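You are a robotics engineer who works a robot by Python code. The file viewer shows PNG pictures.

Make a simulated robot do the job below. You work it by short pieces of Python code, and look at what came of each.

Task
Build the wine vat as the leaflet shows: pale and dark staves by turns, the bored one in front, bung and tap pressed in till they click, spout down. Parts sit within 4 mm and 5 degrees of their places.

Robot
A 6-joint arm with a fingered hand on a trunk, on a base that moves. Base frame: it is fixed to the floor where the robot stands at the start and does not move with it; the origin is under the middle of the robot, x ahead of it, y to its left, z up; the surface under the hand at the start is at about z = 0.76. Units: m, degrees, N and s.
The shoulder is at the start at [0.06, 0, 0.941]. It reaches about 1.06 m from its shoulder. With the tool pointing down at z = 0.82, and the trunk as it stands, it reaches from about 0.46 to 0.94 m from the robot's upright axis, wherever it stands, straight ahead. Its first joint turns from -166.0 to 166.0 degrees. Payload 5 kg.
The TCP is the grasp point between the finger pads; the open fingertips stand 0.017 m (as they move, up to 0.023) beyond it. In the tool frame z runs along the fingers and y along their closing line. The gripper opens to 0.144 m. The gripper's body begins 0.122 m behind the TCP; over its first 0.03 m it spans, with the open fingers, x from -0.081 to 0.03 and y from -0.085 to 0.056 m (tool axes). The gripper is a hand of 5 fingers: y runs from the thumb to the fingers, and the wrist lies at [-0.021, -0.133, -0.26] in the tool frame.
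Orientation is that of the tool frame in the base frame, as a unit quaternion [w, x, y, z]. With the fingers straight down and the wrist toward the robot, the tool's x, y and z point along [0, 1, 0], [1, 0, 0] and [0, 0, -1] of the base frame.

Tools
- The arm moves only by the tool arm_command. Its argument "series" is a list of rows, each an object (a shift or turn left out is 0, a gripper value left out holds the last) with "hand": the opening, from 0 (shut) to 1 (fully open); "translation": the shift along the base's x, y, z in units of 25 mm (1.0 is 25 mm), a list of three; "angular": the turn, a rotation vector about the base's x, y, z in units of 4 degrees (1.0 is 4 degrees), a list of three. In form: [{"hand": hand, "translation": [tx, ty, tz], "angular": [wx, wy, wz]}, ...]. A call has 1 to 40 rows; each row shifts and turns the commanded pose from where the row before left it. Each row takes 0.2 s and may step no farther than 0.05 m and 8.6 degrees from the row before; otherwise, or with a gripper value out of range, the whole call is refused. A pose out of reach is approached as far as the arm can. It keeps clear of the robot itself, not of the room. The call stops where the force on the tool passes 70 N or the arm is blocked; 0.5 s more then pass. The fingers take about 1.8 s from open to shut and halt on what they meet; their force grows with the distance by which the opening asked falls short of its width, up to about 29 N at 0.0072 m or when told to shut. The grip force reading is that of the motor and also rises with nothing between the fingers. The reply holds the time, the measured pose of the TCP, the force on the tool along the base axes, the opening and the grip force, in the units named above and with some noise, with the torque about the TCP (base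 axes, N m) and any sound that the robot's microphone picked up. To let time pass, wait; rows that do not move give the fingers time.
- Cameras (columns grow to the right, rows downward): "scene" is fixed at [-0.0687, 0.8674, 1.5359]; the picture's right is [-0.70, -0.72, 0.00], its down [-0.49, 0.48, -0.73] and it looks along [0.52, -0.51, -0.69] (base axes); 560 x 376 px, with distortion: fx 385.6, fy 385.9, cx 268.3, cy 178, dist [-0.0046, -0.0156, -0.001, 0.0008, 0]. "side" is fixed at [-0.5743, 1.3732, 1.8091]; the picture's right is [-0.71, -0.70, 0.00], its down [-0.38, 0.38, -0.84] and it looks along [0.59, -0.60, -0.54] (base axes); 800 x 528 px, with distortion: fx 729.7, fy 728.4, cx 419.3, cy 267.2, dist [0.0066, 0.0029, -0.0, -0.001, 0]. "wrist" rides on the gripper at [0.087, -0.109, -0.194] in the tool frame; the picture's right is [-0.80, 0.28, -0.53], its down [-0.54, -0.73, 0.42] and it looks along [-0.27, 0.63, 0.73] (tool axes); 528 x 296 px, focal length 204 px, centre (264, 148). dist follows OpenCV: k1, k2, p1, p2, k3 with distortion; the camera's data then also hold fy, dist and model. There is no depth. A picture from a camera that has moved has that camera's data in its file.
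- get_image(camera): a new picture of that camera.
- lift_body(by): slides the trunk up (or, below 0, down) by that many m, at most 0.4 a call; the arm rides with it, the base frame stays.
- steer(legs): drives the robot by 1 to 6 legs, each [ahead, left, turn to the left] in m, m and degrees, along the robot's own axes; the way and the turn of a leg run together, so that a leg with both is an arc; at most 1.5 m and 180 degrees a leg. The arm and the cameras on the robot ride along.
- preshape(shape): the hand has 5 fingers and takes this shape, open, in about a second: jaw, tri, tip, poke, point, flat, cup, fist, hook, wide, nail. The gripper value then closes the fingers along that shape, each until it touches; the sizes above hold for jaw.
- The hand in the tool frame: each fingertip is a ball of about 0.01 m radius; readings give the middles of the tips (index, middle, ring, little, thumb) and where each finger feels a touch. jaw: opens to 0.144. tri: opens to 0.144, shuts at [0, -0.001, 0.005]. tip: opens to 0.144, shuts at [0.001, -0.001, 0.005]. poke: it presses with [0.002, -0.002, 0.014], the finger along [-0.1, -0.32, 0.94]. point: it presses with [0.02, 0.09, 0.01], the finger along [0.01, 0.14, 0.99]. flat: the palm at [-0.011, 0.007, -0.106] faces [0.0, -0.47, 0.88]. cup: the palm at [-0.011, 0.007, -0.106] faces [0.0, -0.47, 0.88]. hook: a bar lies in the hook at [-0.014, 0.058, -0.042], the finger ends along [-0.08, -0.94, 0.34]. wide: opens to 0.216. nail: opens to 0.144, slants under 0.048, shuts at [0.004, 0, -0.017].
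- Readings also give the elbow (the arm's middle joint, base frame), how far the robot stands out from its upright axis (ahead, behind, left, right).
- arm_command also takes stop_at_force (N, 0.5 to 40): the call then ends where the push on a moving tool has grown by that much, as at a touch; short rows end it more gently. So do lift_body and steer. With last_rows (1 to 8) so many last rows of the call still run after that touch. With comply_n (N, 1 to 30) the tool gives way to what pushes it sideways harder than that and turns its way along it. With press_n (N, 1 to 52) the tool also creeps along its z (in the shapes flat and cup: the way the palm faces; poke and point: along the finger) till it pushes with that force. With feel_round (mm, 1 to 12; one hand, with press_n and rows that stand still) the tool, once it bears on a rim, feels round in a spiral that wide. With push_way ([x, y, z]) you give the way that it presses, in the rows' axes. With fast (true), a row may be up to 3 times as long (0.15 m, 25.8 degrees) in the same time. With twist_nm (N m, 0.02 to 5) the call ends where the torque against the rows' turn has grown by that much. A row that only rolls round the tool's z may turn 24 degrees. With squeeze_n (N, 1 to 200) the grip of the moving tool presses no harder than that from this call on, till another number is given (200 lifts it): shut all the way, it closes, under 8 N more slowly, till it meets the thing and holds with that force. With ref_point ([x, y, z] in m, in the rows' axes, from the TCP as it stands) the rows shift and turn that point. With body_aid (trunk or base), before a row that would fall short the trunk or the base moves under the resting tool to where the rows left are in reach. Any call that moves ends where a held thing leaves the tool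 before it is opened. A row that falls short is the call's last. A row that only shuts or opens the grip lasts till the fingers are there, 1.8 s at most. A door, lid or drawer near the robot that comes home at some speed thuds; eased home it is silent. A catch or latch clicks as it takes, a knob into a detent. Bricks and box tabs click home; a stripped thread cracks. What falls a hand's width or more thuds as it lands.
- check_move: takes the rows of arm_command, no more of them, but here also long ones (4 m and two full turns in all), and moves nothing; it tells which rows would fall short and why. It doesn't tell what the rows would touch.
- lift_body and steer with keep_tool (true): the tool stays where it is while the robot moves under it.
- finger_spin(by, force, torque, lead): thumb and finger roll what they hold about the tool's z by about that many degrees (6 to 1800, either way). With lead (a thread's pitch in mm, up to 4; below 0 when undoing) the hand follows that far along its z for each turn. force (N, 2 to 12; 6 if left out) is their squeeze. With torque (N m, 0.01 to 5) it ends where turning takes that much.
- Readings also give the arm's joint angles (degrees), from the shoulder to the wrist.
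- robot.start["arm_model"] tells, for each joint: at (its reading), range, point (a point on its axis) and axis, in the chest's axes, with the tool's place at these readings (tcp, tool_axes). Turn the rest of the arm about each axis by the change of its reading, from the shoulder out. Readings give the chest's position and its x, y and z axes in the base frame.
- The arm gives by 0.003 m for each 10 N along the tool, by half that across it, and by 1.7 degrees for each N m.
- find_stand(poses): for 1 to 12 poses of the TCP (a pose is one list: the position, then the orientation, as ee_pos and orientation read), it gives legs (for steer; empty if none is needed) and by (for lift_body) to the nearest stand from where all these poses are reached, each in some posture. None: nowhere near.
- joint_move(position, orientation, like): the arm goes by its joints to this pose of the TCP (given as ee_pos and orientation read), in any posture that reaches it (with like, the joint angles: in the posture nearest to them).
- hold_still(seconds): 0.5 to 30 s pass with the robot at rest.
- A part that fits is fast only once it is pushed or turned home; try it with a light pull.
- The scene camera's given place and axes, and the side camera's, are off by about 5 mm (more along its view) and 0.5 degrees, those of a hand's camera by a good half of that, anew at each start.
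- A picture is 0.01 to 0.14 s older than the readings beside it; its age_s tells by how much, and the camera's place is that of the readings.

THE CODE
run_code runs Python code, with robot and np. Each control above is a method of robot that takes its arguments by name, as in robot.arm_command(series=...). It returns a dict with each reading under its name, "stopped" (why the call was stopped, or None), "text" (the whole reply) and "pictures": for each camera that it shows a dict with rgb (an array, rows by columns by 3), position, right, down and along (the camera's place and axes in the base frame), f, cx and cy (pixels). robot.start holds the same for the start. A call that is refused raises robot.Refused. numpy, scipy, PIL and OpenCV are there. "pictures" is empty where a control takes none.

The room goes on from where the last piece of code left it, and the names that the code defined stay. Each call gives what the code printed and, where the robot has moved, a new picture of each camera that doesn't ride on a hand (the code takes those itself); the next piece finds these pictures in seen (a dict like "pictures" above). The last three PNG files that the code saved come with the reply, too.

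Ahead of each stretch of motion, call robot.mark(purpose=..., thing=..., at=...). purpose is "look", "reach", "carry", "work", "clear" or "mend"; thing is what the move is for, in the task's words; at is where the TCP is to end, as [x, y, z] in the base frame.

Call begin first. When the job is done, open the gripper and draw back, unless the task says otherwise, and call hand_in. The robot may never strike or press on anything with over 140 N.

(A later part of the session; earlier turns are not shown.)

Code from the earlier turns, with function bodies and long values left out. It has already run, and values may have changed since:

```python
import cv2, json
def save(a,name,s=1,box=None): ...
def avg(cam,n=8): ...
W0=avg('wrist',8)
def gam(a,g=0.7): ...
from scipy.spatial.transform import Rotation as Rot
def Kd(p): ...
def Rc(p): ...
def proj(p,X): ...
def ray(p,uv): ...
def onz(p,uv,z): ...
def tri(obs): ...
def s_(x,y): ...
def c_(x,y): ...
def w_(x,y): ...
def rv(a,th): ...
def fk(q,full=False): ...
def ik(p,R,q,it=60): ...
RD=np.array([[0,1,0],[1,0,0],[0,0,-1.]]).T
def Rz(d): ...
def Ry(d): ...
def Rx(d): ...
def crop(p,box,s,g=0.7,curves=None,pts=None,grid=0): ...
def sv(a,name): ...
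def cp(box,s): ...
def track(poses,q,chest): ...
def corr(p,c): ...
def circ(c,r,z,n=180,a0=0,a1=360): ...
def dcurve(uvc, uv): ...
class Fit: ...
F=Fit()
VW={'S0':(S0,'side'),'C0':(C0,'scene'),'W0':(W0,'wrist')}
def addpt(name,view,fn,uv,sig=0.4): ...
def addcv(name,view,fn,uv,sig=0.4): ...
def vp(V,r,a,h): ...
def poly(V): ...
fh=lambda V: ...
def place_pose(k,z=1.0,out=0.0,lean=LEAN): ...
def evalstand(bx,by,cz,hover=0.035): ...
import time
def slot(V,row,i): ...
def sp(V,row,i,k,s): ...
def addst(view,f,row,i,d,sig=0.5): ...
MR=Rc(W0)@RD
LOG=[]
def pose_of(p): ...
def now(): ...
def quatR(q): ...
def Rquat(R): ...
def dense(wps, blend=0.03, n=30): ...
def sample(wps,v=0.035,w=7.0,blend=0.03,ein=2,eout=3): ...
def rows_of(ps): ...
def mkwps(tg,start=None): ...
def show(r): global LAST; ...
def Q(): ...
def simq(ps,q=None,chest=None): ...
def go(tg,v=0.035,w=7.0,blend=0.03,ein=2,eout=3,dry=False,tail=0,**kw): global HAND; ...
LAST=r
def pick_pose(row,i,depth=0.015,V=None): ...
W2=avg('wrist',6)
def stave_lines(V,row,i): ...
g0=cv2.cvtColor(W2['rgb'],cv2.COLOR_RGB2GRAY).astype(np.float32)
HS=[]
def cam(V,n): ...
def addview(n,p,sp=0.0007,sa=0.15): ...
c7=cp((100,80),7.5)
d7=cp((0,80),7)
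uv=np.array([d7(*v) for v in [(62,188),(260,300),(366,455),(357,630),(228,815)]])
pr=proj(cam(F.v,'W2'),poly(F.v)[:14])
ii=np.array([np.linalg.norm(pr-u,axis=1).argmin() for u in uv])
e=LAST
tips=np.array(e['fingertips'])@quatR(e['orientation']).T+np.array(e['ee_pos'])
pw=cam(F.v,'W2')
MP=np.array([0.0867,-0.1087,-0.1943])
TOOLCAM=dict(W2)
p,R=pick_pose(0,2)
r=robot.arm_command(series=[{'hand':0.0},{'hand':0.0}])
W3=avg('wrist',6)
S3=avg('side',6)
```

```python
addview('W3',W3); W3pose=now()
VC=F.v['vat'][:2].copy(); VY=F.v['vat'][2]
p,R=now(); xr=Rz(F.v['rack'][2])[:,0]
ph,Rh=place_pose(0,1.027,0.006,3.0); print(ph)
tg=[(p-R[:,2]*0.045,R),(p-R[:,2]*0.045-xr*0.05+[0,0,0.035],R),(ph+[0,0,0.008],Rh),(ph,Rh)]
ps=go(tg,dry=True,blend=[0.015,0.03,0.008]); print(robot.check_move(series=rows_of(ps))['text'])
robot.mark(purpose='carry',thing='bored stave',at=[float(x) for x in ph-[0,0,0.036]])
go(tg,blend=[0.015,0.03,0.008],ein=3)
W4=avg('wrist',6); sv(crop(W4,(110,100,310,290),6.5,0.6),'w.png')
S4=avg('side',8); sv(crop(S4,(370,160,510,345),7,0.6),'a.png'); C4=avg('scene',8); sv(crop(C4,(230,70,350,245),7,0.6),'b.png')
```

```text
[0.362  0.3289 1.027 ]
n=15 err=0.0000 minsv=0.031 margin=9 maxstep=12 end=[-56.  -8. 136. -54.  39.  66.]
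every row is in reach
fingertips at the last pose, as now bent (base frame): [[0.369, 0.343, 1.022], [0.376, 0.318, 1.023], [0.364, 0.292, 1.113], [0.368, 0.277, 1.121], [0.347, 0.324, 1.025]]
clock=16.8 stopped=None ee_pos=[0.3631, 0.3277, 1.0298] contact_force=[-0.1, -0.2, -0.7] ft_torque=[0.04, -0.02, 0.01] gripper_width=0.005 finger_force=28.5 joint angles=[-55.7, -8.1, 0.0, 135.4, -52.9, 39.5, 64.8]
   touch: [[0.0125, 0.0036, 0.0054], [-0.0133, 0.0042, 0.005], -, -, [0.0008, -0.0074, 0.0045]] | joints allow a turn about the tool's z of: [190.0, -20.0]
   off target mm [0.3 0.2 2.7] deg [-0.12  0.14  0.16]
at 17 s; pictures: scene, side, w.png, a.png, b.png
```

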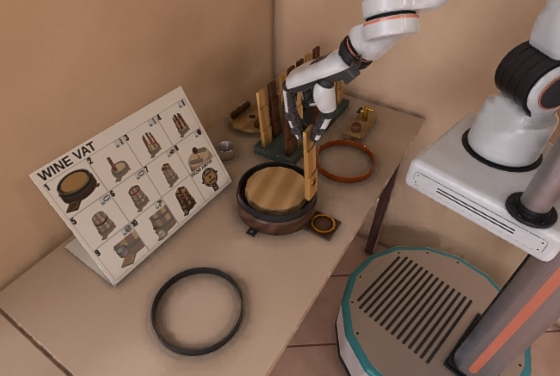

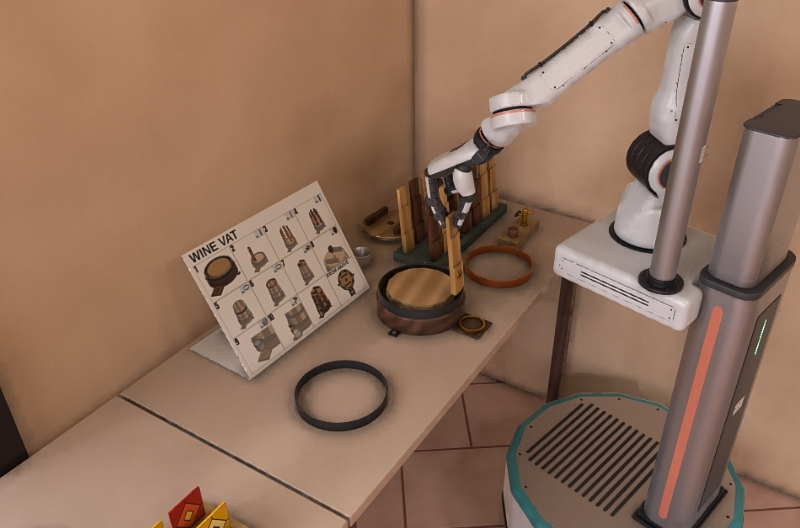

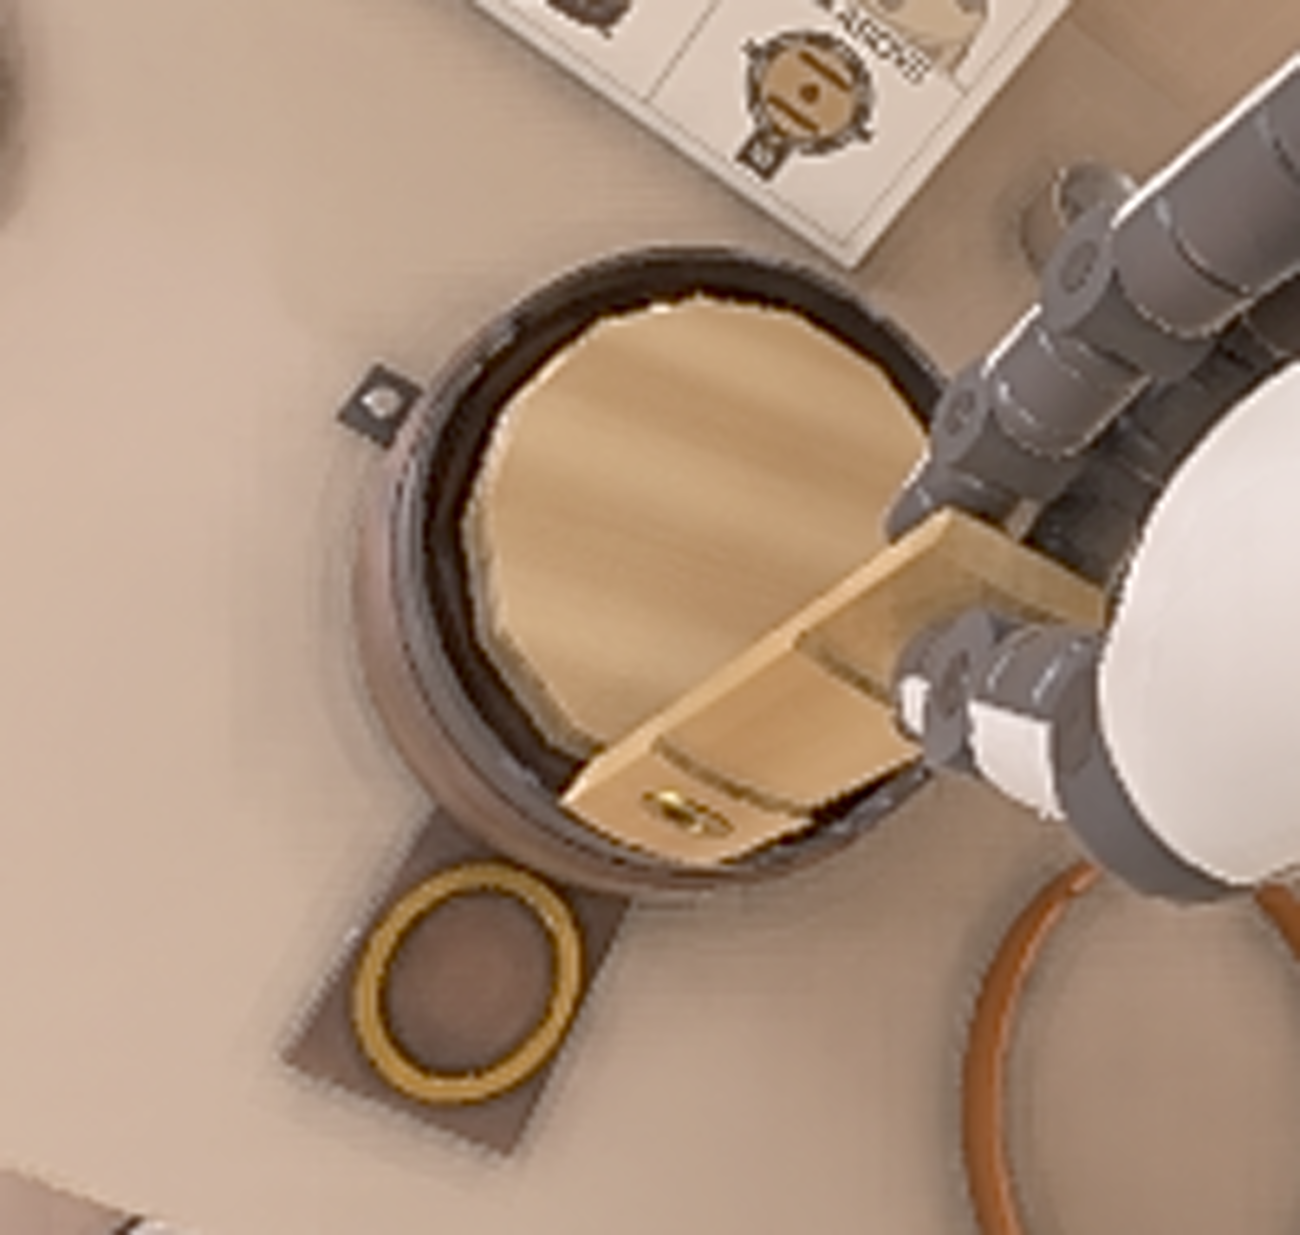

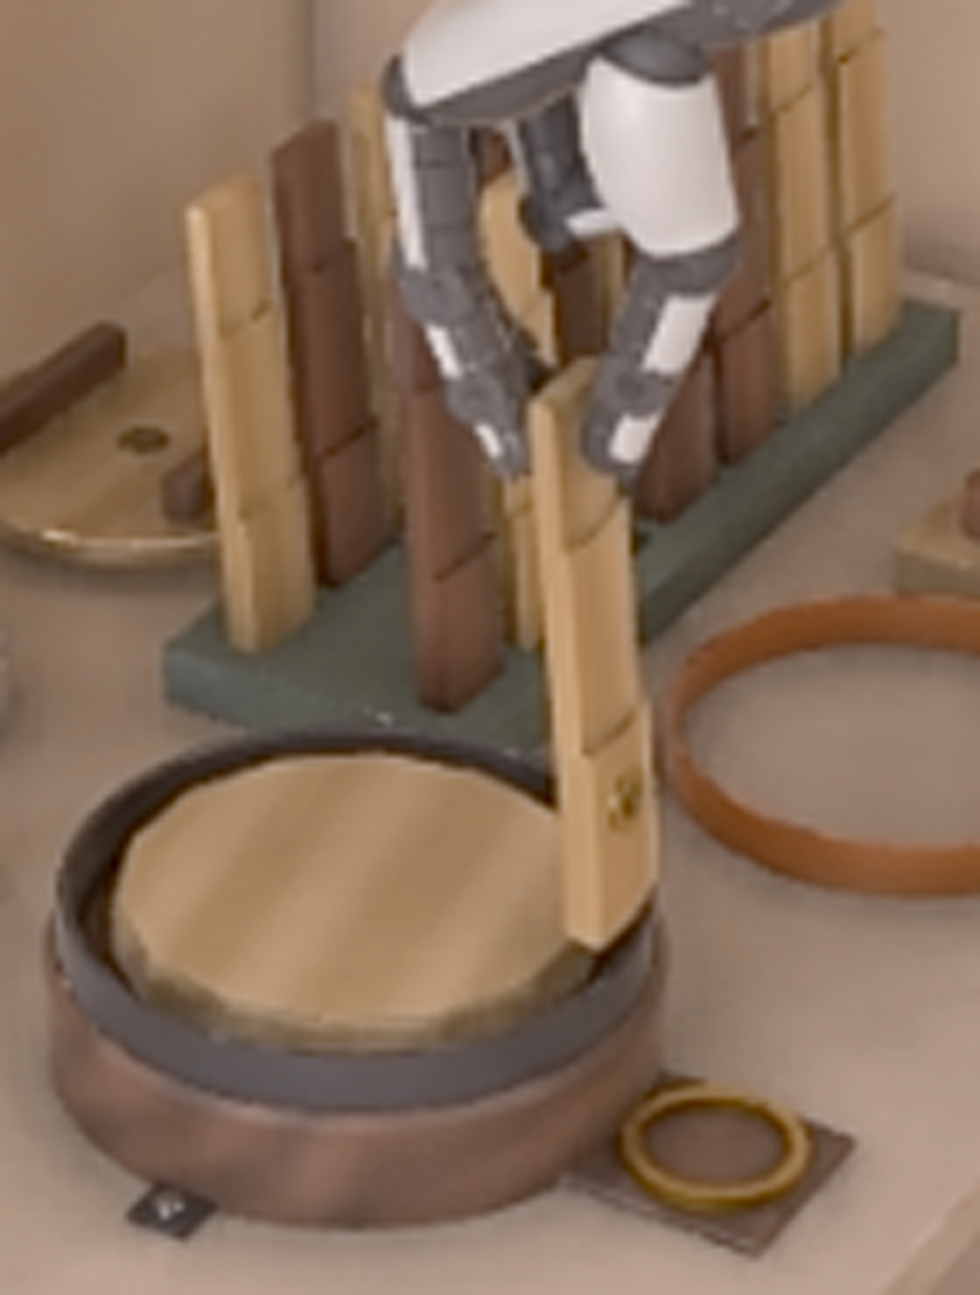

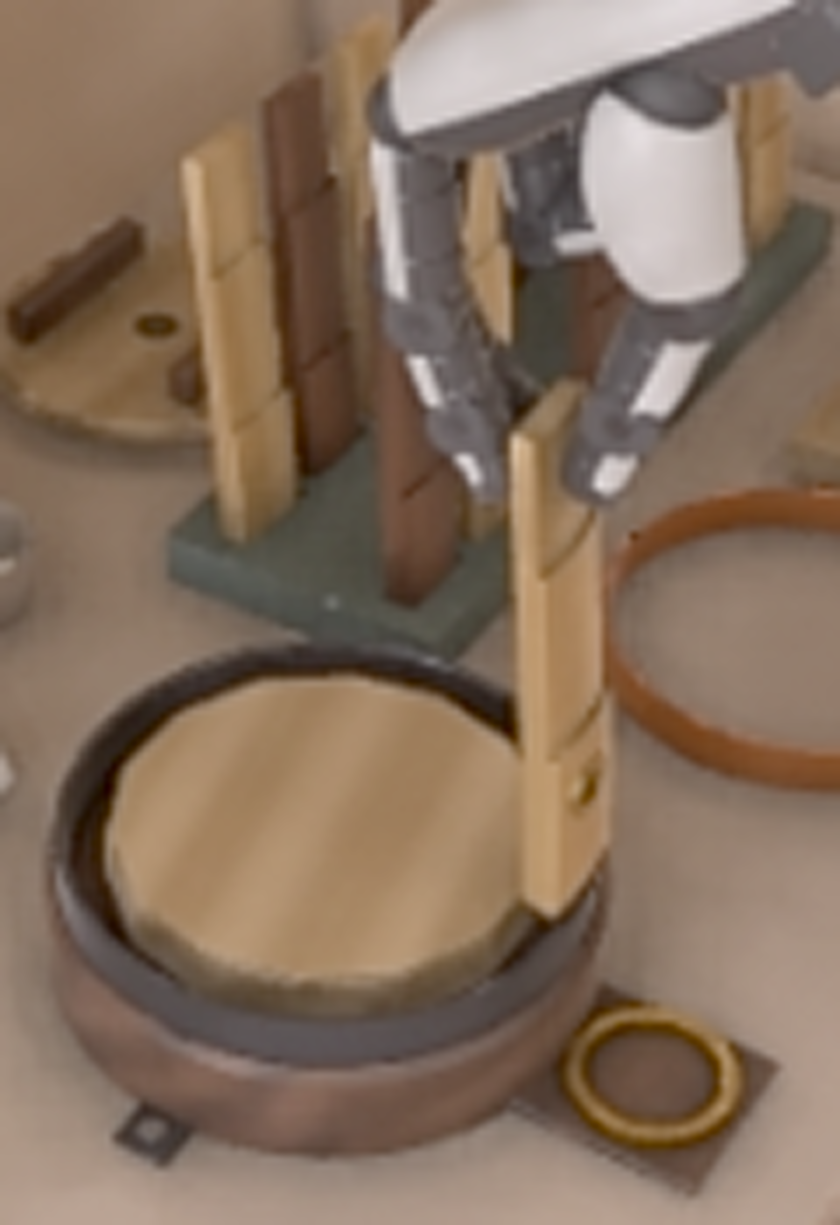

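```python
from scipy.ndimage import map_coordinates, gaussian_filter1d
def imgf(p):
    if '_f' not in p: p['_f']=p['rgb'].astype(np.float32)
    return p['_f']
def match(p,X,X2,rng=2.5,kind='step',thr=6,tw=1.0):
    # X: sample points, X2: a point a little along the curve
    uv=proj(p,X); t=proj(p,X2)-uv; t/=np.linalg.norm(t,axis=1)[:,None]+1e-12; n=np.stack([-t[:,1],t[:,0]],1)
    s=np.arange(-rng-2,rng+2.01,0.25); im=imgf(p); prof=0
    for a in (-tw,0,tw):
        q=uv[:,None]+n[:,None]*s[None,:,None]+t[:,None]*a
        prof=prof+np.stack([map_coordinates(im[...,c],[q[...,1],q[...,0]],order=1,mode='nearest') for c in range(3)],-1)/3
    if kind=='step': g=np.linalg.norm(gaussian_filter1d(prof,2,axis=1,order=1),axis=2)*4
    elif kind=='valley': g=gaussian_filter1d(prof.sum(2),3,axis=1,order=2)*16/1.7
    elif kind=='ridge': g=-gaussian_filter1d(prof.sum(2),3,axis=1,order=2)*16/1.7
    ok=np.abs(s)<=rng; pk=np.zeros_like(g,bool); pk[:,1:-1]=(g[:,1:-1]>g[:,:-2])&(g[:,1:-1]>=g[:,2:])
    sc=np.where(pk&ok,g*np.exp(-0.5*(s/(rng*0.8))**2),0); i=np.clip(sc.argmax(1),1,len(s)-2); k=np.arange(len(uv))
    a,b,c=g[k,i-1],g[k,i],g[k,i+1]; d=s[i]+0.25*0.5*(a-c)/(a-2*b+c-1e-9)
    H_,W_=im.shape[:2]
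    good=(sc.max(1)>0)&(b>thr)&(uv[:,0]>3)&(uv[:,0]<W_-4)&(uv[:,1]>3)&(uv[:,1]<H_-4)
    return uv+n*d[:,None],n,good,b
def occluded(o,X,tris,eps=0.0015):
    if tris is None or len(tris)==0: return np.zeros(len(X),bool)
    D=X-o; L=np.linalg.norm(D,axis=1); D=D/L[:,None]
    e1=tris[:,1]-tris[:,0];e2=tris[:,2]-tris[:,0];s=o-tris[:,0];q=np.cross(s,e1);nn=np.cross(e1,e2);m=np.cross(e2,s)
    det=-D@nn.T; det[np.abs(det)<1e-14]=1e-14
    u=(D@m.T)/det; v=(D@q.T)/det; t=(e2*q).sum(1)[None]/det
    return ((u>=0)&(v>=0)&(u+v<=1)&(t>0)&(t<L[:,None]-eps)).any(1)
def loft(A,B,caps=True):
    n=len(A);T=[]
    for i in range(n):
        j=(i+1)%n;T+=[[A[i],A[j],B[j]],[A[i],B[j],B[i]]]
    if caps:
        for i in range(1,n-1): T+=[[A[0],A[i],A[i+1]],[B[0],B[i],B[i+1]]]
    return np.array(T)
# ---- stave model: origin top of inner face, z up along it, x toward the vat's middle
# sh = L, wi_top, wi_bot, t3, t2, t1, z2, z1, side slope, sag_top, sag_bot
def s_in(sh,z,s): z=np.asarray(z,float); return np.stack([0*z,s*(sh[1]+(sh[2]-sh[1])*(-z/sh[0])),z],-1)
def s_out(sh,z,u,t):
    z,u=np.broadcast_arrays(np.asarray(z,float),np.asarray(u,float)); f=-z/sh[0]
    w=sh[1]+(sh[2]-sh[1])*f+t*sh[8]; sag=sh[9]+(sh[10]-sh[9])*f
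    return np.stack([-t-sag*(1-u*u),u*w,z],-1)
def s_secs(sh): return [(0,-sh[6],sh[3]),(-sh[6],-sh[7],sh[4]),(-sh[7],-sh[0],sh[5])]
def s_mesh(sh):
    T=[];u=np.array([-1,-.5,0,.5,1])
    for za,zb,t in s_secs(sh):
        ring=lambda z:np.vstack([s_in(sh,z,1),s_in(sh,z,-1),s_out(sh,z,u,t)])
        T.append(loft(ring(za),ring(zb)))
    return np.concatenate(T)
def s_edges(sh,e=0.0):
    E={}; f=np.linspace(0.02,0.98,40)+e; u=np.linspace(-.8,.8,9)+e; g=np.linspace(.1,.9,9)+e
    for s,c in ((1,'L'),(-1,'R')):
        E['in'+c]=s_in(sh,-sh[0]*f,s)
        for j,(za,zb,t) in enumerate(s_secs(sh)): E['o%d%s'%(j,c)]=s_out(sh,za+(zb-za)*g,s,t)
        for z,t,nm in ((0,sh[3],'top'),(-sh[0],sh[5],'bot')):
            h=(np.array([.3,.5,.7])+e)[:,None]; E[nm+'s'+c]=s_in(sh,z,s)*(1-h)+s_out(sh,z,s,t)*h
    for z,t,nm in ((0,sh[3],'top'),(-sh[0],sh[5],'bot')):
        E[nm+'i']=s_in(sh,z,1)*(1+u[:,None])/2+s_in(sh,z,-1)*(1-u[:,None])/2; E[nm+'o']=s_out(sh,z,u,t)
    E['l2']=s_out(sh,-sh[6],u,(sh[3]+sh[4])/2)+[0,0,0.0002]; E['l1']=s_out(sh,-sh[7],u,(sh[4]+sh[5])/2)+[0,0,0.0002]
    return E
def s_wire(sh):
    u=np.linspace(-1,1,7);C=[]
    for za,zb,t in s_secs(sh):
        C.append(np.vstack([s_out(sh,za,u,t),s_out(sh,zb,-u,t),s_out(sh,za,u[:1],t)]))
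    C.append(np.array([s_out(sh,0,1,sh[3]),s_in(sh,0,1),s_in(sh,-sh[0],1),s_out(sh,-sh[0],1,sh[5])]))
    C.append(np.array([s_out(sh,0,-1,sh[3]),s_in(sh,0,-1),s_in(sh,-sh[0],-1),s_out(sh,-sh[0],-1,sh[5])]))
    C.append(np.array([s_in(sh,0,1),s_in(sh,0,-1)]));C.append(np.array([s_in(sh,-sh[0],1),s_in(sh,-sh[0],-1)]))
    return C
def xf(T,X): return np.asarray(X)@T[1].T+T[0]
def P6(v): return np.array(v[:3]),Rz(v[3])@Ry(v[4])@Rx(v[5])
def toP6(p,R): return np.concatenate([p,Rot.from_matrix(R).as_euler('ZYX',degrees=True)])
SH=np.array([0.2,0.0162,0.0185,0.009,0.0113,0.0136,0.048,0.123,0.2,0.002,0.0024])
addview('W4',W4); VW['S4']=(S4,'side'); VW['C4']=(C4,'scene')
pt,Rt=pose_of(W4); Rs=Rt@RD.T
F.par('sh',SH,[.003,.002,.002,.002,.002,.002,.003,.003,.1,.0005,.0005])
F.par('h0',toP6(pt+Rs@[0.004,0,0.015],Rs))
w65=cp((110,100),6.5); s7=cp((370,160),7); c77=cp((230,70),7)
def hp(V,k):
    sh=V['sh']; s=1 if k[-1]=='+' else -1
    X={'IT':lambda:s_in(sh,0,s),'OT':lambda:s_out(sh,0,s,sh[3]),'L2':lambda:s_out(sh,-sh[6],s,sh[4]),'L1':lambda:s_out(sh,-sh[7],s,sh[5]),'OB':lambda:s_out(sh,-sh[0],s,sh[5]),'IB':lambda:s_in(sh,-sh[0],s)}[k[:-1]]()
    return xf(P6(V['h0']),X)
for view,f,d in (('W4',w65,{'IT+':(948,507),'L2+':(795,645),'L1+':(650,750),'L1-':(812,820),'OB+':(558,803),'IB+':(584,768),'OB-':(705,868)}),
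                 ('S4',s7,{'IT+':(530,402),'IT-':(585,358),'L2+':(565,553),'L1+':(585,757),'OB+':(598,952),'IB+':(568,938),'OB-':(657,885)}),
                 ('C4',c77,{'IT+':(511,433),'IT-':(568,378),'L2+':(542,580),'L1+':(550,762),'OB+':(555,920),'IB+':(527,905),'OB-':(608,850)})):
    for k,uv in d.items(): addpt('h0'+k,view,lambda V,k=k:hp(V,k),f(*uv),0.6)
addpt('tabL','W4',lambda V:vp(V,V['tab'][0],90,V['tab'][1]),w65(379,402)); addpt('ring','W4',lambda V:vp(V,V['ring'][0],180,V['ring'][1]),w65(467,983))
addpt('leafcorner','W4',lambda V:V['leafcorner'],w65(852,270),0.6)
uv=np.array([w65(*v) for v in [(507,410),(595,322),(700,297),(805,315),(890,385),(484,520),(505,630),(568,712)]]); pr=proj(cam(F.v,'W4'),poly(F.v)[:14]); ii=np.array([np.linalg.norm(pr-u,axis=1).argmin() for u in uv]); print(ii,pr[ii]-uv)
addpt('disc','W4',lambda V,ii=ii:poly(V)[ii],uv,1.0)
import warnings; warnings.filterwarnings('ignore')
F.solve(show=False)
for k in ('side','scene','wrist','dW0','dW2','dW4','tz','vat','disc','fh','st','sh','h0'): print(k,F.v[k])
def vat_wire(V): return [poly(V),fh(V),circ(V['vat'],V['st'][0],V['tz'][0]),circ(V['vat'],V['st'][0],V['tz'][0]+V['st'][1])]
cv=[xf(P6(F.v['h0']),c) for c in s_wire(F.v['sh'])]+vat_wire(F.v)
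sv(crop(cam(F.v,'W4'),(140,125,290,285),8,0.6,cv),'w.png'); sv(crop(cam(F.v,'S4'),(370,200,500,345),8,0.6,cv),'a.png')
```

```text
[ 3  2  1  0 13  4  5  6] [[ 3.1747 -1.9622]
 [ 1.7502  0.5582]
 [ 0.6639  0.3641]
 [-0.426   0.2846]
 [-0.702  -2.1667]
 [ 0.8065 -2.2659]
 [ 0.2426 -0.4661]
 [ 1.7376  2.8119]]
side [-0.0014  0.0011 -0.0049  0.002   0.0012  0.0011]
scene [ 0.0013 -0.002   0.0057 -0.0029  0.001  -0.001 ]
wrist [-0.0015  0.0005 -0.0005 -0.0034  0.0004  0.0002]
dW0 [-0.0001  0.0003 -0.001   0.0008  0.0035  0.0007]
dW2 [ 0.     -0.0004  0.0004 -0.0014 -0.0014 -0.0008]
dW4 [ 0.0001  0.0002  0.0002 -0.0002 -0.0017  0.0001]
tz [0.7595]
vat [ 0.4387  0.3472 12.8308]
disc [0.0822 0.0662]
fh [0.1017 0.0658]
st [0.107  0.0444]
sh [0.2    0.0179 0.0192 0.009  0.0106 0.0125 0.0494 0.1251 0.2036 0.002  0.0024]
h0 [ 0.3672  0.3299  1.0427 14.8987  4.8238 -1.3645]
at 17 s; pictures: w.png, a.png
```

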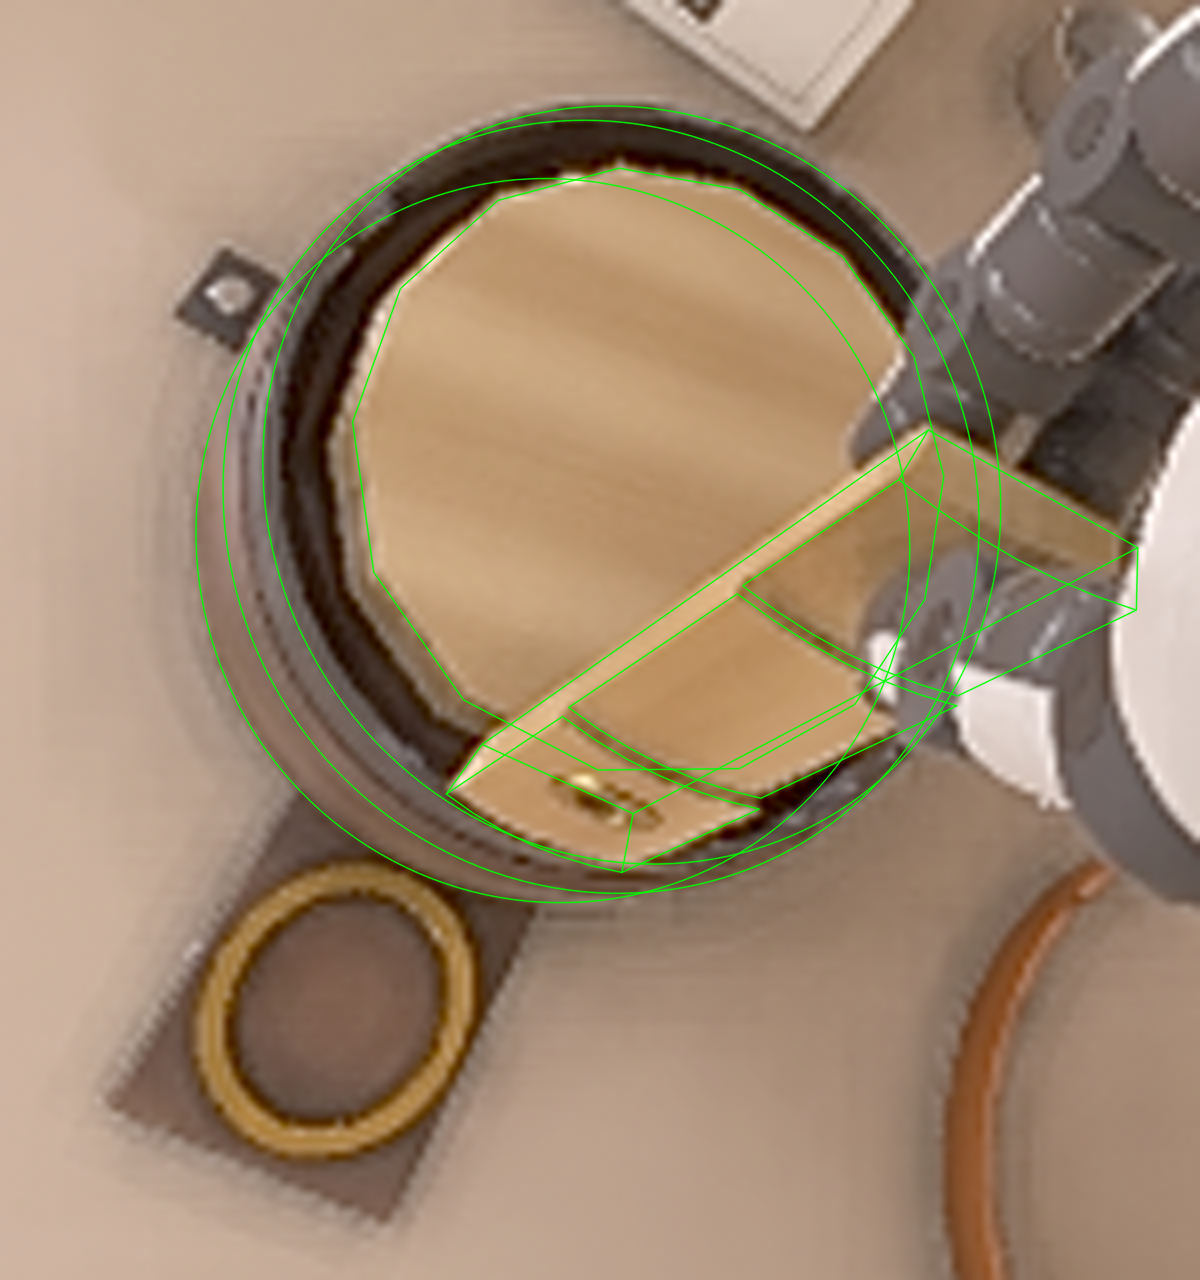

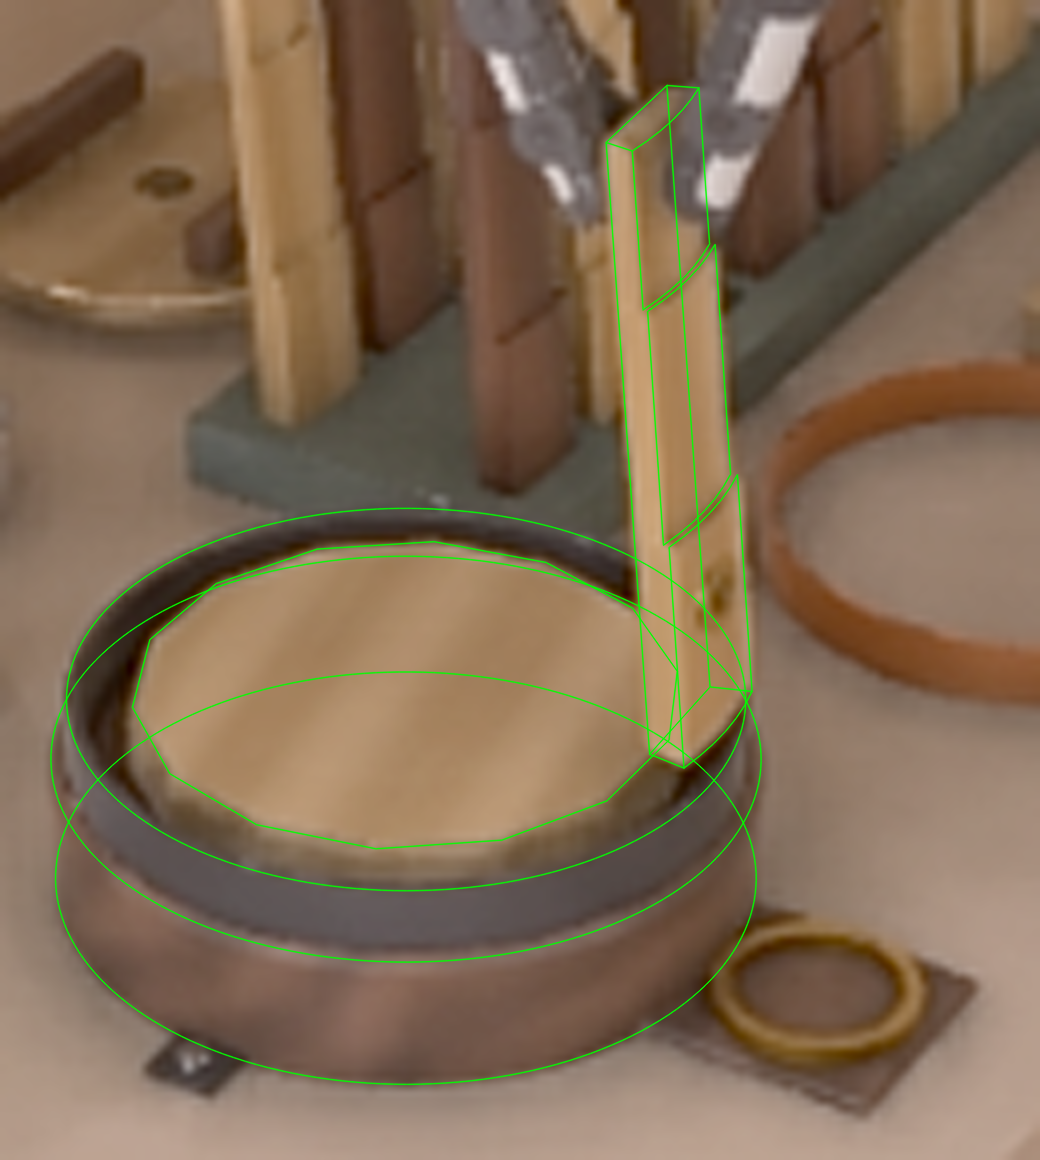

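```python
from matplotlib.path import Path as MPath
```

```text
Traceback (most recent call last):
  File "code20", line 2, in <module>
    from matplotlib.path import Path as MPath
ModuleNotFoundError: No module named 'matplotlib'
at 17 s; pictures: none, as the robot has not moved
```

```python
def mk(polys,dil=2):
    m=np.zeros((296,528),np.uint8)
    for q in polys: cv2.fillPoly(m,[np.round(np.array(q)).astype(np.int32)],1)
    return cv2.dilate(m,np.ones((2*dil+1,2*dil+1),np.uint8))>0
BODY=[w_(*v) for v in [(790,260),(830,228),(900,232),(1000,290),(1320,430),(1320,740),(1085,740),(925,520),(850,370)]]
M_TH=mk([BODY,[w65(*v) for v in [(890,680),(920,640),(985,605),(1000,625),(1095,630),(1130,520),(1200,420),(1300,360),(1700,300),(1700,700),(1300,890),(1180,905),(1060,815),(1000,785),(925,765)]]])
M_FI=mk([[w65(*v) for v in [(1400,0),(1110,220),(1050,290),(985,370),(935,420),(885,520),(900,545),(1110,640),(1500,300)]]])|M_TH
M_W2=mk([BODY,[w_(*v) for v in [(800,250),(690,305),(628,405),(640,438),(680,468),(700,490),(690,525),(620,518),(604,550),(620,590),(700,620),(750,630),(925,520)]]])
M_W0=mk([BODY,[w_(*v) for v in [(800,250),(720,285),(660,345),(700,390),(750,410),(700,480),(660,570),(595,610),(557,680),(580,715),(670,690),(750,635),(925,520)]]])
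def inmask(m,uv):
    i=np.clip(np.round(uv).astype(int),0,[m.shape[1]-1,m.shape[0]-1]); return m[i[:,1],i[:,0]]
def vloc(V,X): return np.asarray(X,float)@Rz(V['vat'][2]).T+[V['vat'][0],V['vat'][1],V['tz'][0]]
def seg(a,b,n,e,m=0.15): h=(np.linspace(m,1-m,n)+e)[:,None]; return np.array(a)*(1-h)+np.array(b)*h
def v_edges(V,e=0.0):
    E={};P=poly(V); E['disc']=np.vstack([seg(P[i],P[i+1],6,e) for i in range(14)])
    a=np.linspace(0,360,90,endpoint=False)+e*10
    E['fho']=vp(V,V['fh'][0],a,V['fh'][1]);E['fhi']=vp(V,V['fh'][2],a,V['fh'][1]);E['fhb']=vp(V,V['fh'][3],a,V['st'][1])
    E['stt']=vp(V,V['st'][0],a,V['st'][1]);E['stb']=vp(V,V['st'][0],a,0)
    E['ringo']=vloc(V,np.stack([-V['ring'][0]+V['ring'][2]*np.cos(np.radians(a[::3])),V['ring'][2]*np.sin(np.radians(a[::3])),0*a[::3]+V['ring'][1]],1))
    t=V['tray'];E['tray']=vloc(V,np.vstack([seg([-0.115,t[1],t[2]],[-t[0],t[1],t[2]],8,e),seg([-t[0],t[1],t[2]],[-t[0],-t[1],t[2]],8,e),seg([-t[0],-t[1],t[2]],[-0.115,-t[1],t[2]],8,e)]))
    t=V['tabs'];E['tabs']=vloc(V,np.vstack([seg(A_,B_,3,e,.25) for s in (1,-1) for A_,B_ in (([t[1],s*0.112,t[2]],[t[1],s*t[0],t[2]]),([t[1],s*t[0],t[2]],[-t[1],s*t[0],t[2]]),([-t[1],s*t[0],t[2]],[-t[1],s*0.112,t[2]]))]))
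    return E
def v_mesh(V):
    a=np.linspace(0,360,40,endpoint=False);P=poly(V)[:14];h=V['st'][1]
    return np.concatenate([loft(P,P-[0,0,0.021]),loft(vp(V,V['st'][0]-.0003,a,0),vp(V,V['st'][0]-.0003,a,h)),loft(vp(V,V['fh'][3]-.0005,a,h),vp(V,V['fh'][0]-.0005,a,V['fh'][1]),False),loft(vp(V,V['fh'][2],a,h),vp(V,V['fh'][2],a,V['fh'][1]),False)])
def r_mesh(V):
    o,R=slot(V,0,0); c=np.array([[-0.05,0.038,0],[0.087,0.038,0],[0.087,-0.373,0],[-0.05,-0.373,0]])@R.T+o
    return loft(c,c+[0,0,0.0245])
G=Fit()
for k in ('side','scene','wrist','tz','vat','disc','st','tab','rack','cup','leafcorner','lidhole','bung','bore','dW0','dW2','dW3','dW4','h0'):
    G.v[k]=F.v[k].copy()
    if k in F.pr: G.pr[k]=F.pr[k]
G.par('fh',[0.1017,0.0658,0.0987,0.1025],[.002]*4);G.par('ring',[0.1425,0.009,0.0265],[.003]*3);G.par('tray',[0.178,0.031,0.005],[.004,.003,.001]);G.par('tabs',[0.129,0.011,0.003],[.003,.003,.001])
G.par('sh',[0.2,0.0166,0.0188,0.009,0.011,0.013,0.049,0.124,0.2,0.002,0.0024],[.003,.002,.002,.002,.002,.002,.003,.003,.1,.0005,.0005])
for n,g in F.res:
    if n[:-2] in ('cup','leafcorner','lidhole','bung','bore','tabL','tabR') or n=='tipsT': G.res.append((n,g))
NB=len(G.res)
RK=[(r_,i) for r_ in (0,1) for i in range(7)]
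for r_,i in RK:
    o,R=slot(F.v,r_,i); G.par('r%d%d'%(r_,i),toP6(o+[0,0,F.v['IT'][2]],R@Ry(5.4)),[.004,.004,.004,3,2,1])
def stave_T(V,n): return P6(V[n])
def add_edges(G,view,obj,tris,mask,rng,sig=0.35,skip=(),store=None):
    V=G.v;p=cam(V,view)
    fn=(lambda V,e=0.0:v_edges(V,e)) if obj=='vat' else (lambda V,e=0.0:{k:xf(P6(V[obj]),x) for k,x in s_edges(V['sh'],e).items()})
    E=fn(V);E2=fn(V,0.01);sel={};Ms=[];Ns=[];Ws=[]
    for k,X in E.items():
        if k in skip: continue
        kind='valley' if k in('l1','l2') else 'ridge' if k=='ringo' else 'step'
        m,n,good,b=match(p,X,E2[k],rng,kind,5 if kind=='step' else 3)
        good&=~occluded(p['position'],X,tris,0.002 if kind!='valley' else 0.006)
        if mask is not None: good&=~inmask(mask,m)
        if good.any(): sel[k]=good;Ms.append(m[good]);Ns.append(n[good]);Ws.append(np.clip(b[good]/25,0.3,1))
    if not sel: return
    M=np.vstack(Ms);N=np.vstack(Ns);Wt=np.concatenate(Ws)/sig
    keys=['vat','tz','disc','fh','st','ring','tray','tabs'] if obj=='vat' else [obj,'sh']
    keys=keys+[VW[view][1]]+(['d'+view] if 'd'+view in V else []); cache={}
    def res(V):
        key=b''.join(V[k].tobytes() for k in keys)
        if key not in cache:
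            if len(cache)>200: cache.clear()
            E=fn(V); X=np.vstack([E[k][g] for k,g in sel.items()]); cache[key]=((proj(cam(V,view),X)-M)*N).sum(1)*Wt
        return cache[key]
    G.res.append((obj+view,res))
    if store is not None: store.setdefault(view,[]).append(M)
def scene_tris(V,names): return np.concatenate([v_mesh(V),r_mesh(V)]+[xf(P6(V[n]),s_mesh(V['sh'])) for n in names])
allr=['r%d%d'%x for x in RK]
t=time.time()
for rng in (2.5,1.5,1.2):
    G.res=G.res[:NB]; ST={}
    T0=scene_tris(G.v,allr); T4=scene_tris(G.v,[n for n in allr if n!='r02']+['h0'])
    for view,T,mask in (('S0',T0,None),('C0',T0,None),('W0',T0,M_W0),('W2',T0,M_W2),('W3',T0,M_FI),('W4',T4,M_FI)):
        add_edges(G,view,'vat',T,mask,rng,0.5,store=ST)
        for n in allr:
            if n=='r02' and view in('W3','W4'): continue
            if view in ('S0','C0') and n not in('r00','r01','r10','r11','r06'): continue
            add_edges(G,view,n,T,mask,rng,0.6,store=ST)
    add_edges(G,'W4','h0',T4,M_TH,rng,0.4,store=ST)
    for view in('S4','C4'): add_edges(G,view,'h0',T4,None,rng,0.5,skip=('o0R','topo','topsR'),store=ST)
    G.solve(names=[n for n in G.v if n!='rack'],loss='cauchy',show=False); print(time.time()-t)
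for k in G.v: print(k,G.v[k])
sv(crop(cam(G.v,'W4'),(140,125,290,285),8,0.6,vat_wire(G.v)[:1],np.vstack(ST['W4'])),'w.png'); sv(crop(cam(G.v,'W2'),(0,80,280,260),5,0.6,None,np.vstack(ST['W2'])),'a.png')
```

```text
329.7844889163971
415.9437699317932
486.8370327949524
side [-0.0025  0.0055 -0.0059 -0.0006  0.0005  0.0009]
scene [ 0.0005  0.0008  0.0031 -0.0051  0.0001  0.0001]
wrist [-0.0016  0.0004 -0.002  -0.0027 -0.0001  0.0009]
tz [0.7594]
vat [ 0.438   0.3472 13.1059]
disc [0.0821 0.067 ]
st [0.1082 0.042 ]
tab [0.1181 0.0045]
rack [ 0.5708  0.1849 12.889   0.0559  0.0848]
cup [0.6916 0.3101 0.7992]
leafcorner [0.59   0.3782 0.7646]
lidhole [0.7747 0.1299 0.7823]
bung [ 0.4788 -0.0609  0.801 ]
bore [0.5654 0.0692 0.8133]
dW0 [-0.0009  0.0001 -0.0005  0.0001  0.0014  0.001 ]
dW2 [-0.0002 -0.0005  0.0012 -0.0013 -0.0018  0.0001]
dW3 [ 0.0006  0.0003  0.      0.0005 -0.001  -0.0016]
dW4 [ 0.0006  0.0003 -0.0001  0.0007  0.0003  0.0005]
h0 [ 0.3673  0.3315  1.0428 15.6802  4.9305 -1.5798]
fh [0.1026 0.0661 0.0986 0.1021]
ring [0.1418 0.0117 0.0283]
tray [0.1789 0.0334 0.0048]
tabs [0.1285 0.0123 0.002 ]
sh [0.1919 0.0161 0.0178 0.0089 0.0122 0.0152 0.0508 0.1243 0.2635 0.0005 0.003 ]
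r00 [ 0.5704  0.1848  0.9646 12.4804  4.9965  0.1109]
r01 [ 0.5829  0.1308  0.9646 12.2068  5.0138  0.0077]
r02 [ 0.5955  0.0766  0.9646 12.3969  5.0916 -0.0004]
r03 [ 0.6063  0.0232  0.9664 12.548   4.7137 -0.3761]
r04 [ 0.62   -0.0325  0.9646 12.5139  4.9509  0.0513]
r05 [ 0.6324 -0.0865  0.9652 12.4392  4.9833  0.1594]
r06 [ 0.6452 -0.1413  0.9649 12.5709  5.0755  0.4891]
r10 [ 0.6538  0.2046  0.9641 13.2493  5.388   0.1079]
r11 [ 0.6667  0.1497  0.9633 13.1624  5.1258  0.2208]
r12 [ 0.68    0.0954  0.9622  9.5313  5.5616 -0.3442]
r13 [ 0.6939  0.0406  0.9604 12.3703  5.3542 -0.3588]
r14 [ 0.7114 -0.0173  0.954   2.963   5.1689 -0.4375]
r15 [ 0.7157 -0.0707  0.9631 -5.1865  5.121  -4.3507]
r16 [ 0.7293 -0.1237  0.9628 12.5638  5.0065  0.307 ]
at 17 s; pictures: w.png, a.png
```

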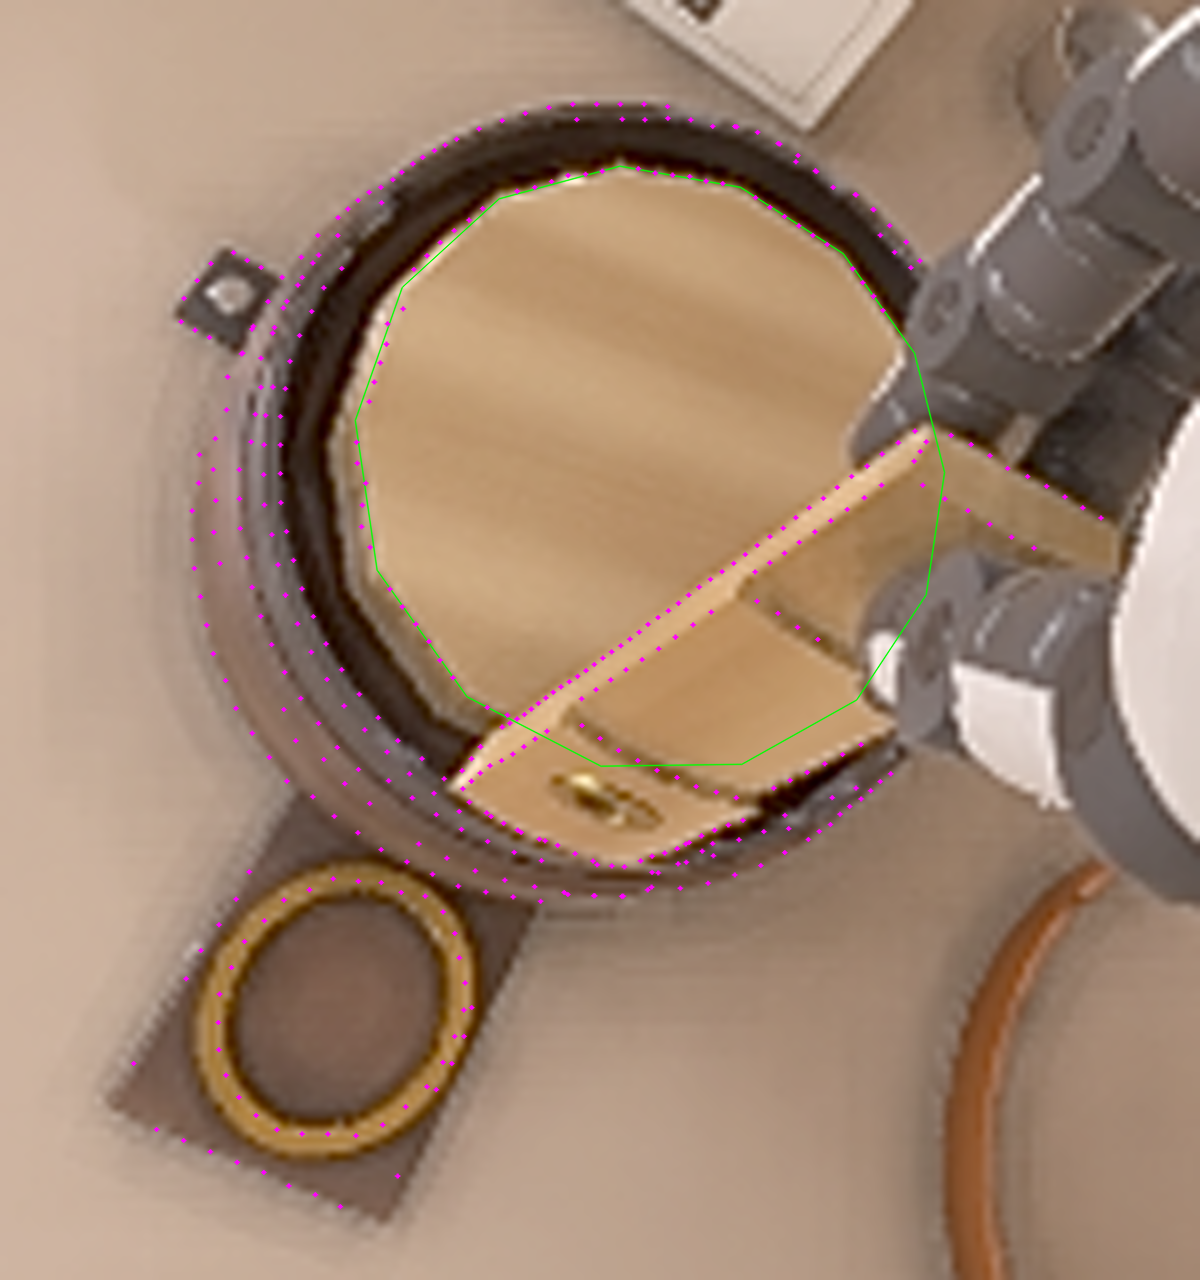

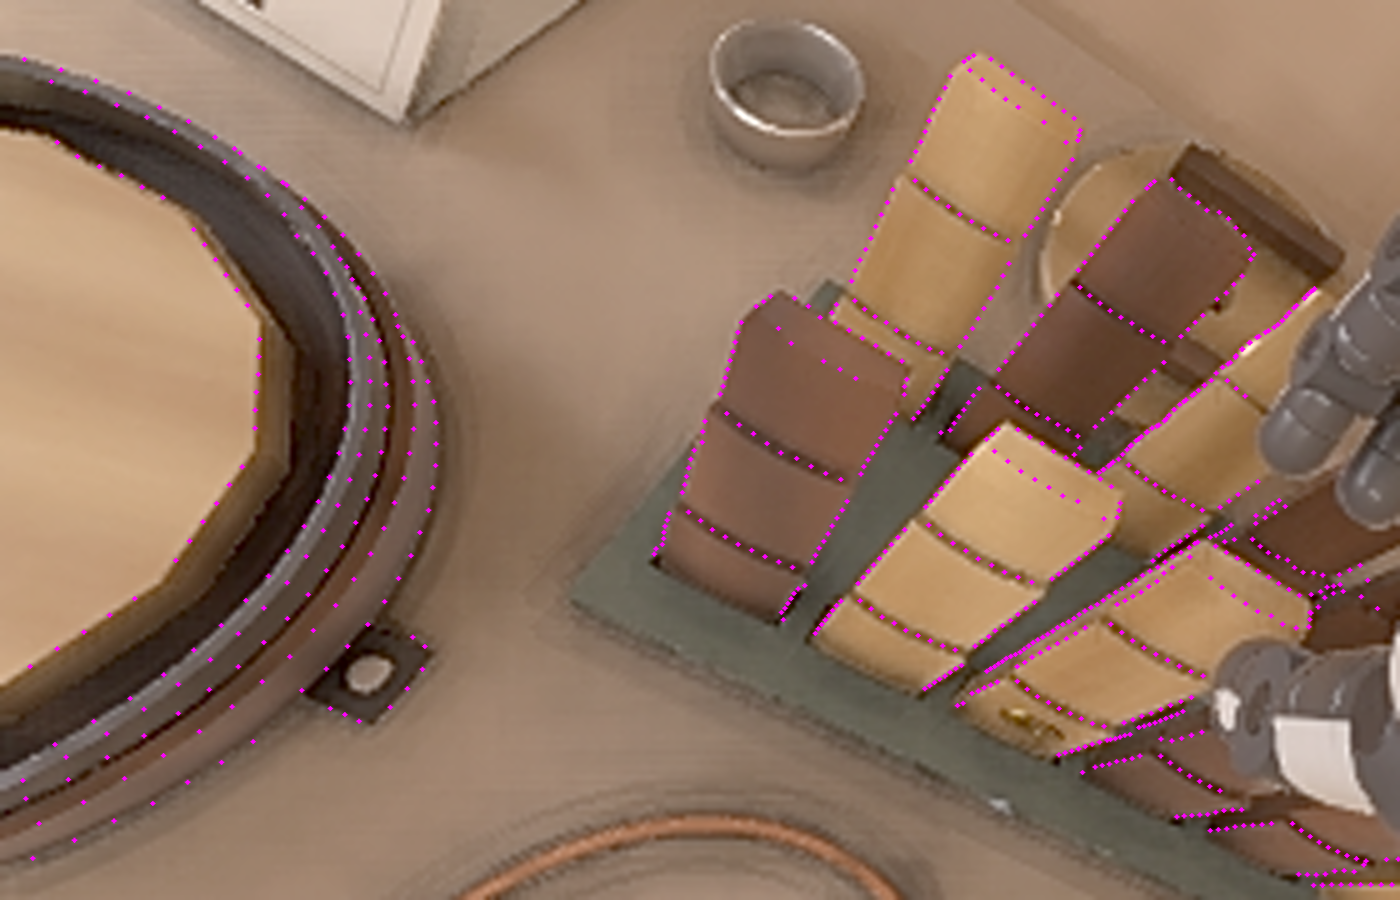

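```python
sh=G.v['sh'].copy(); sh[0]=0.2; sh[9]=0.0018; sh[10]=0.0024; sh[5]=0.0145; sh[4]=0.0117;sh[8]=0.228
cv=[xf(P6(G.v['h0']),c) for c in s_wire(sh)]
A=[np.hstack([crop(cam(G.v,v),b,s,0.7),crop(cam(G.v,v),b,s,0.7,cv)]) for v,b,s in (('W4',(190,200,245,240),12),('S4',(440,262,475,302),18),('C4',(295,168,330,208),18))]
sv(A[0],'a.png');sv(A[1],'b.png');sv(A[2],'c.png')
```

```text
at 17 s; pictures: a.png, b.png, c.png
```

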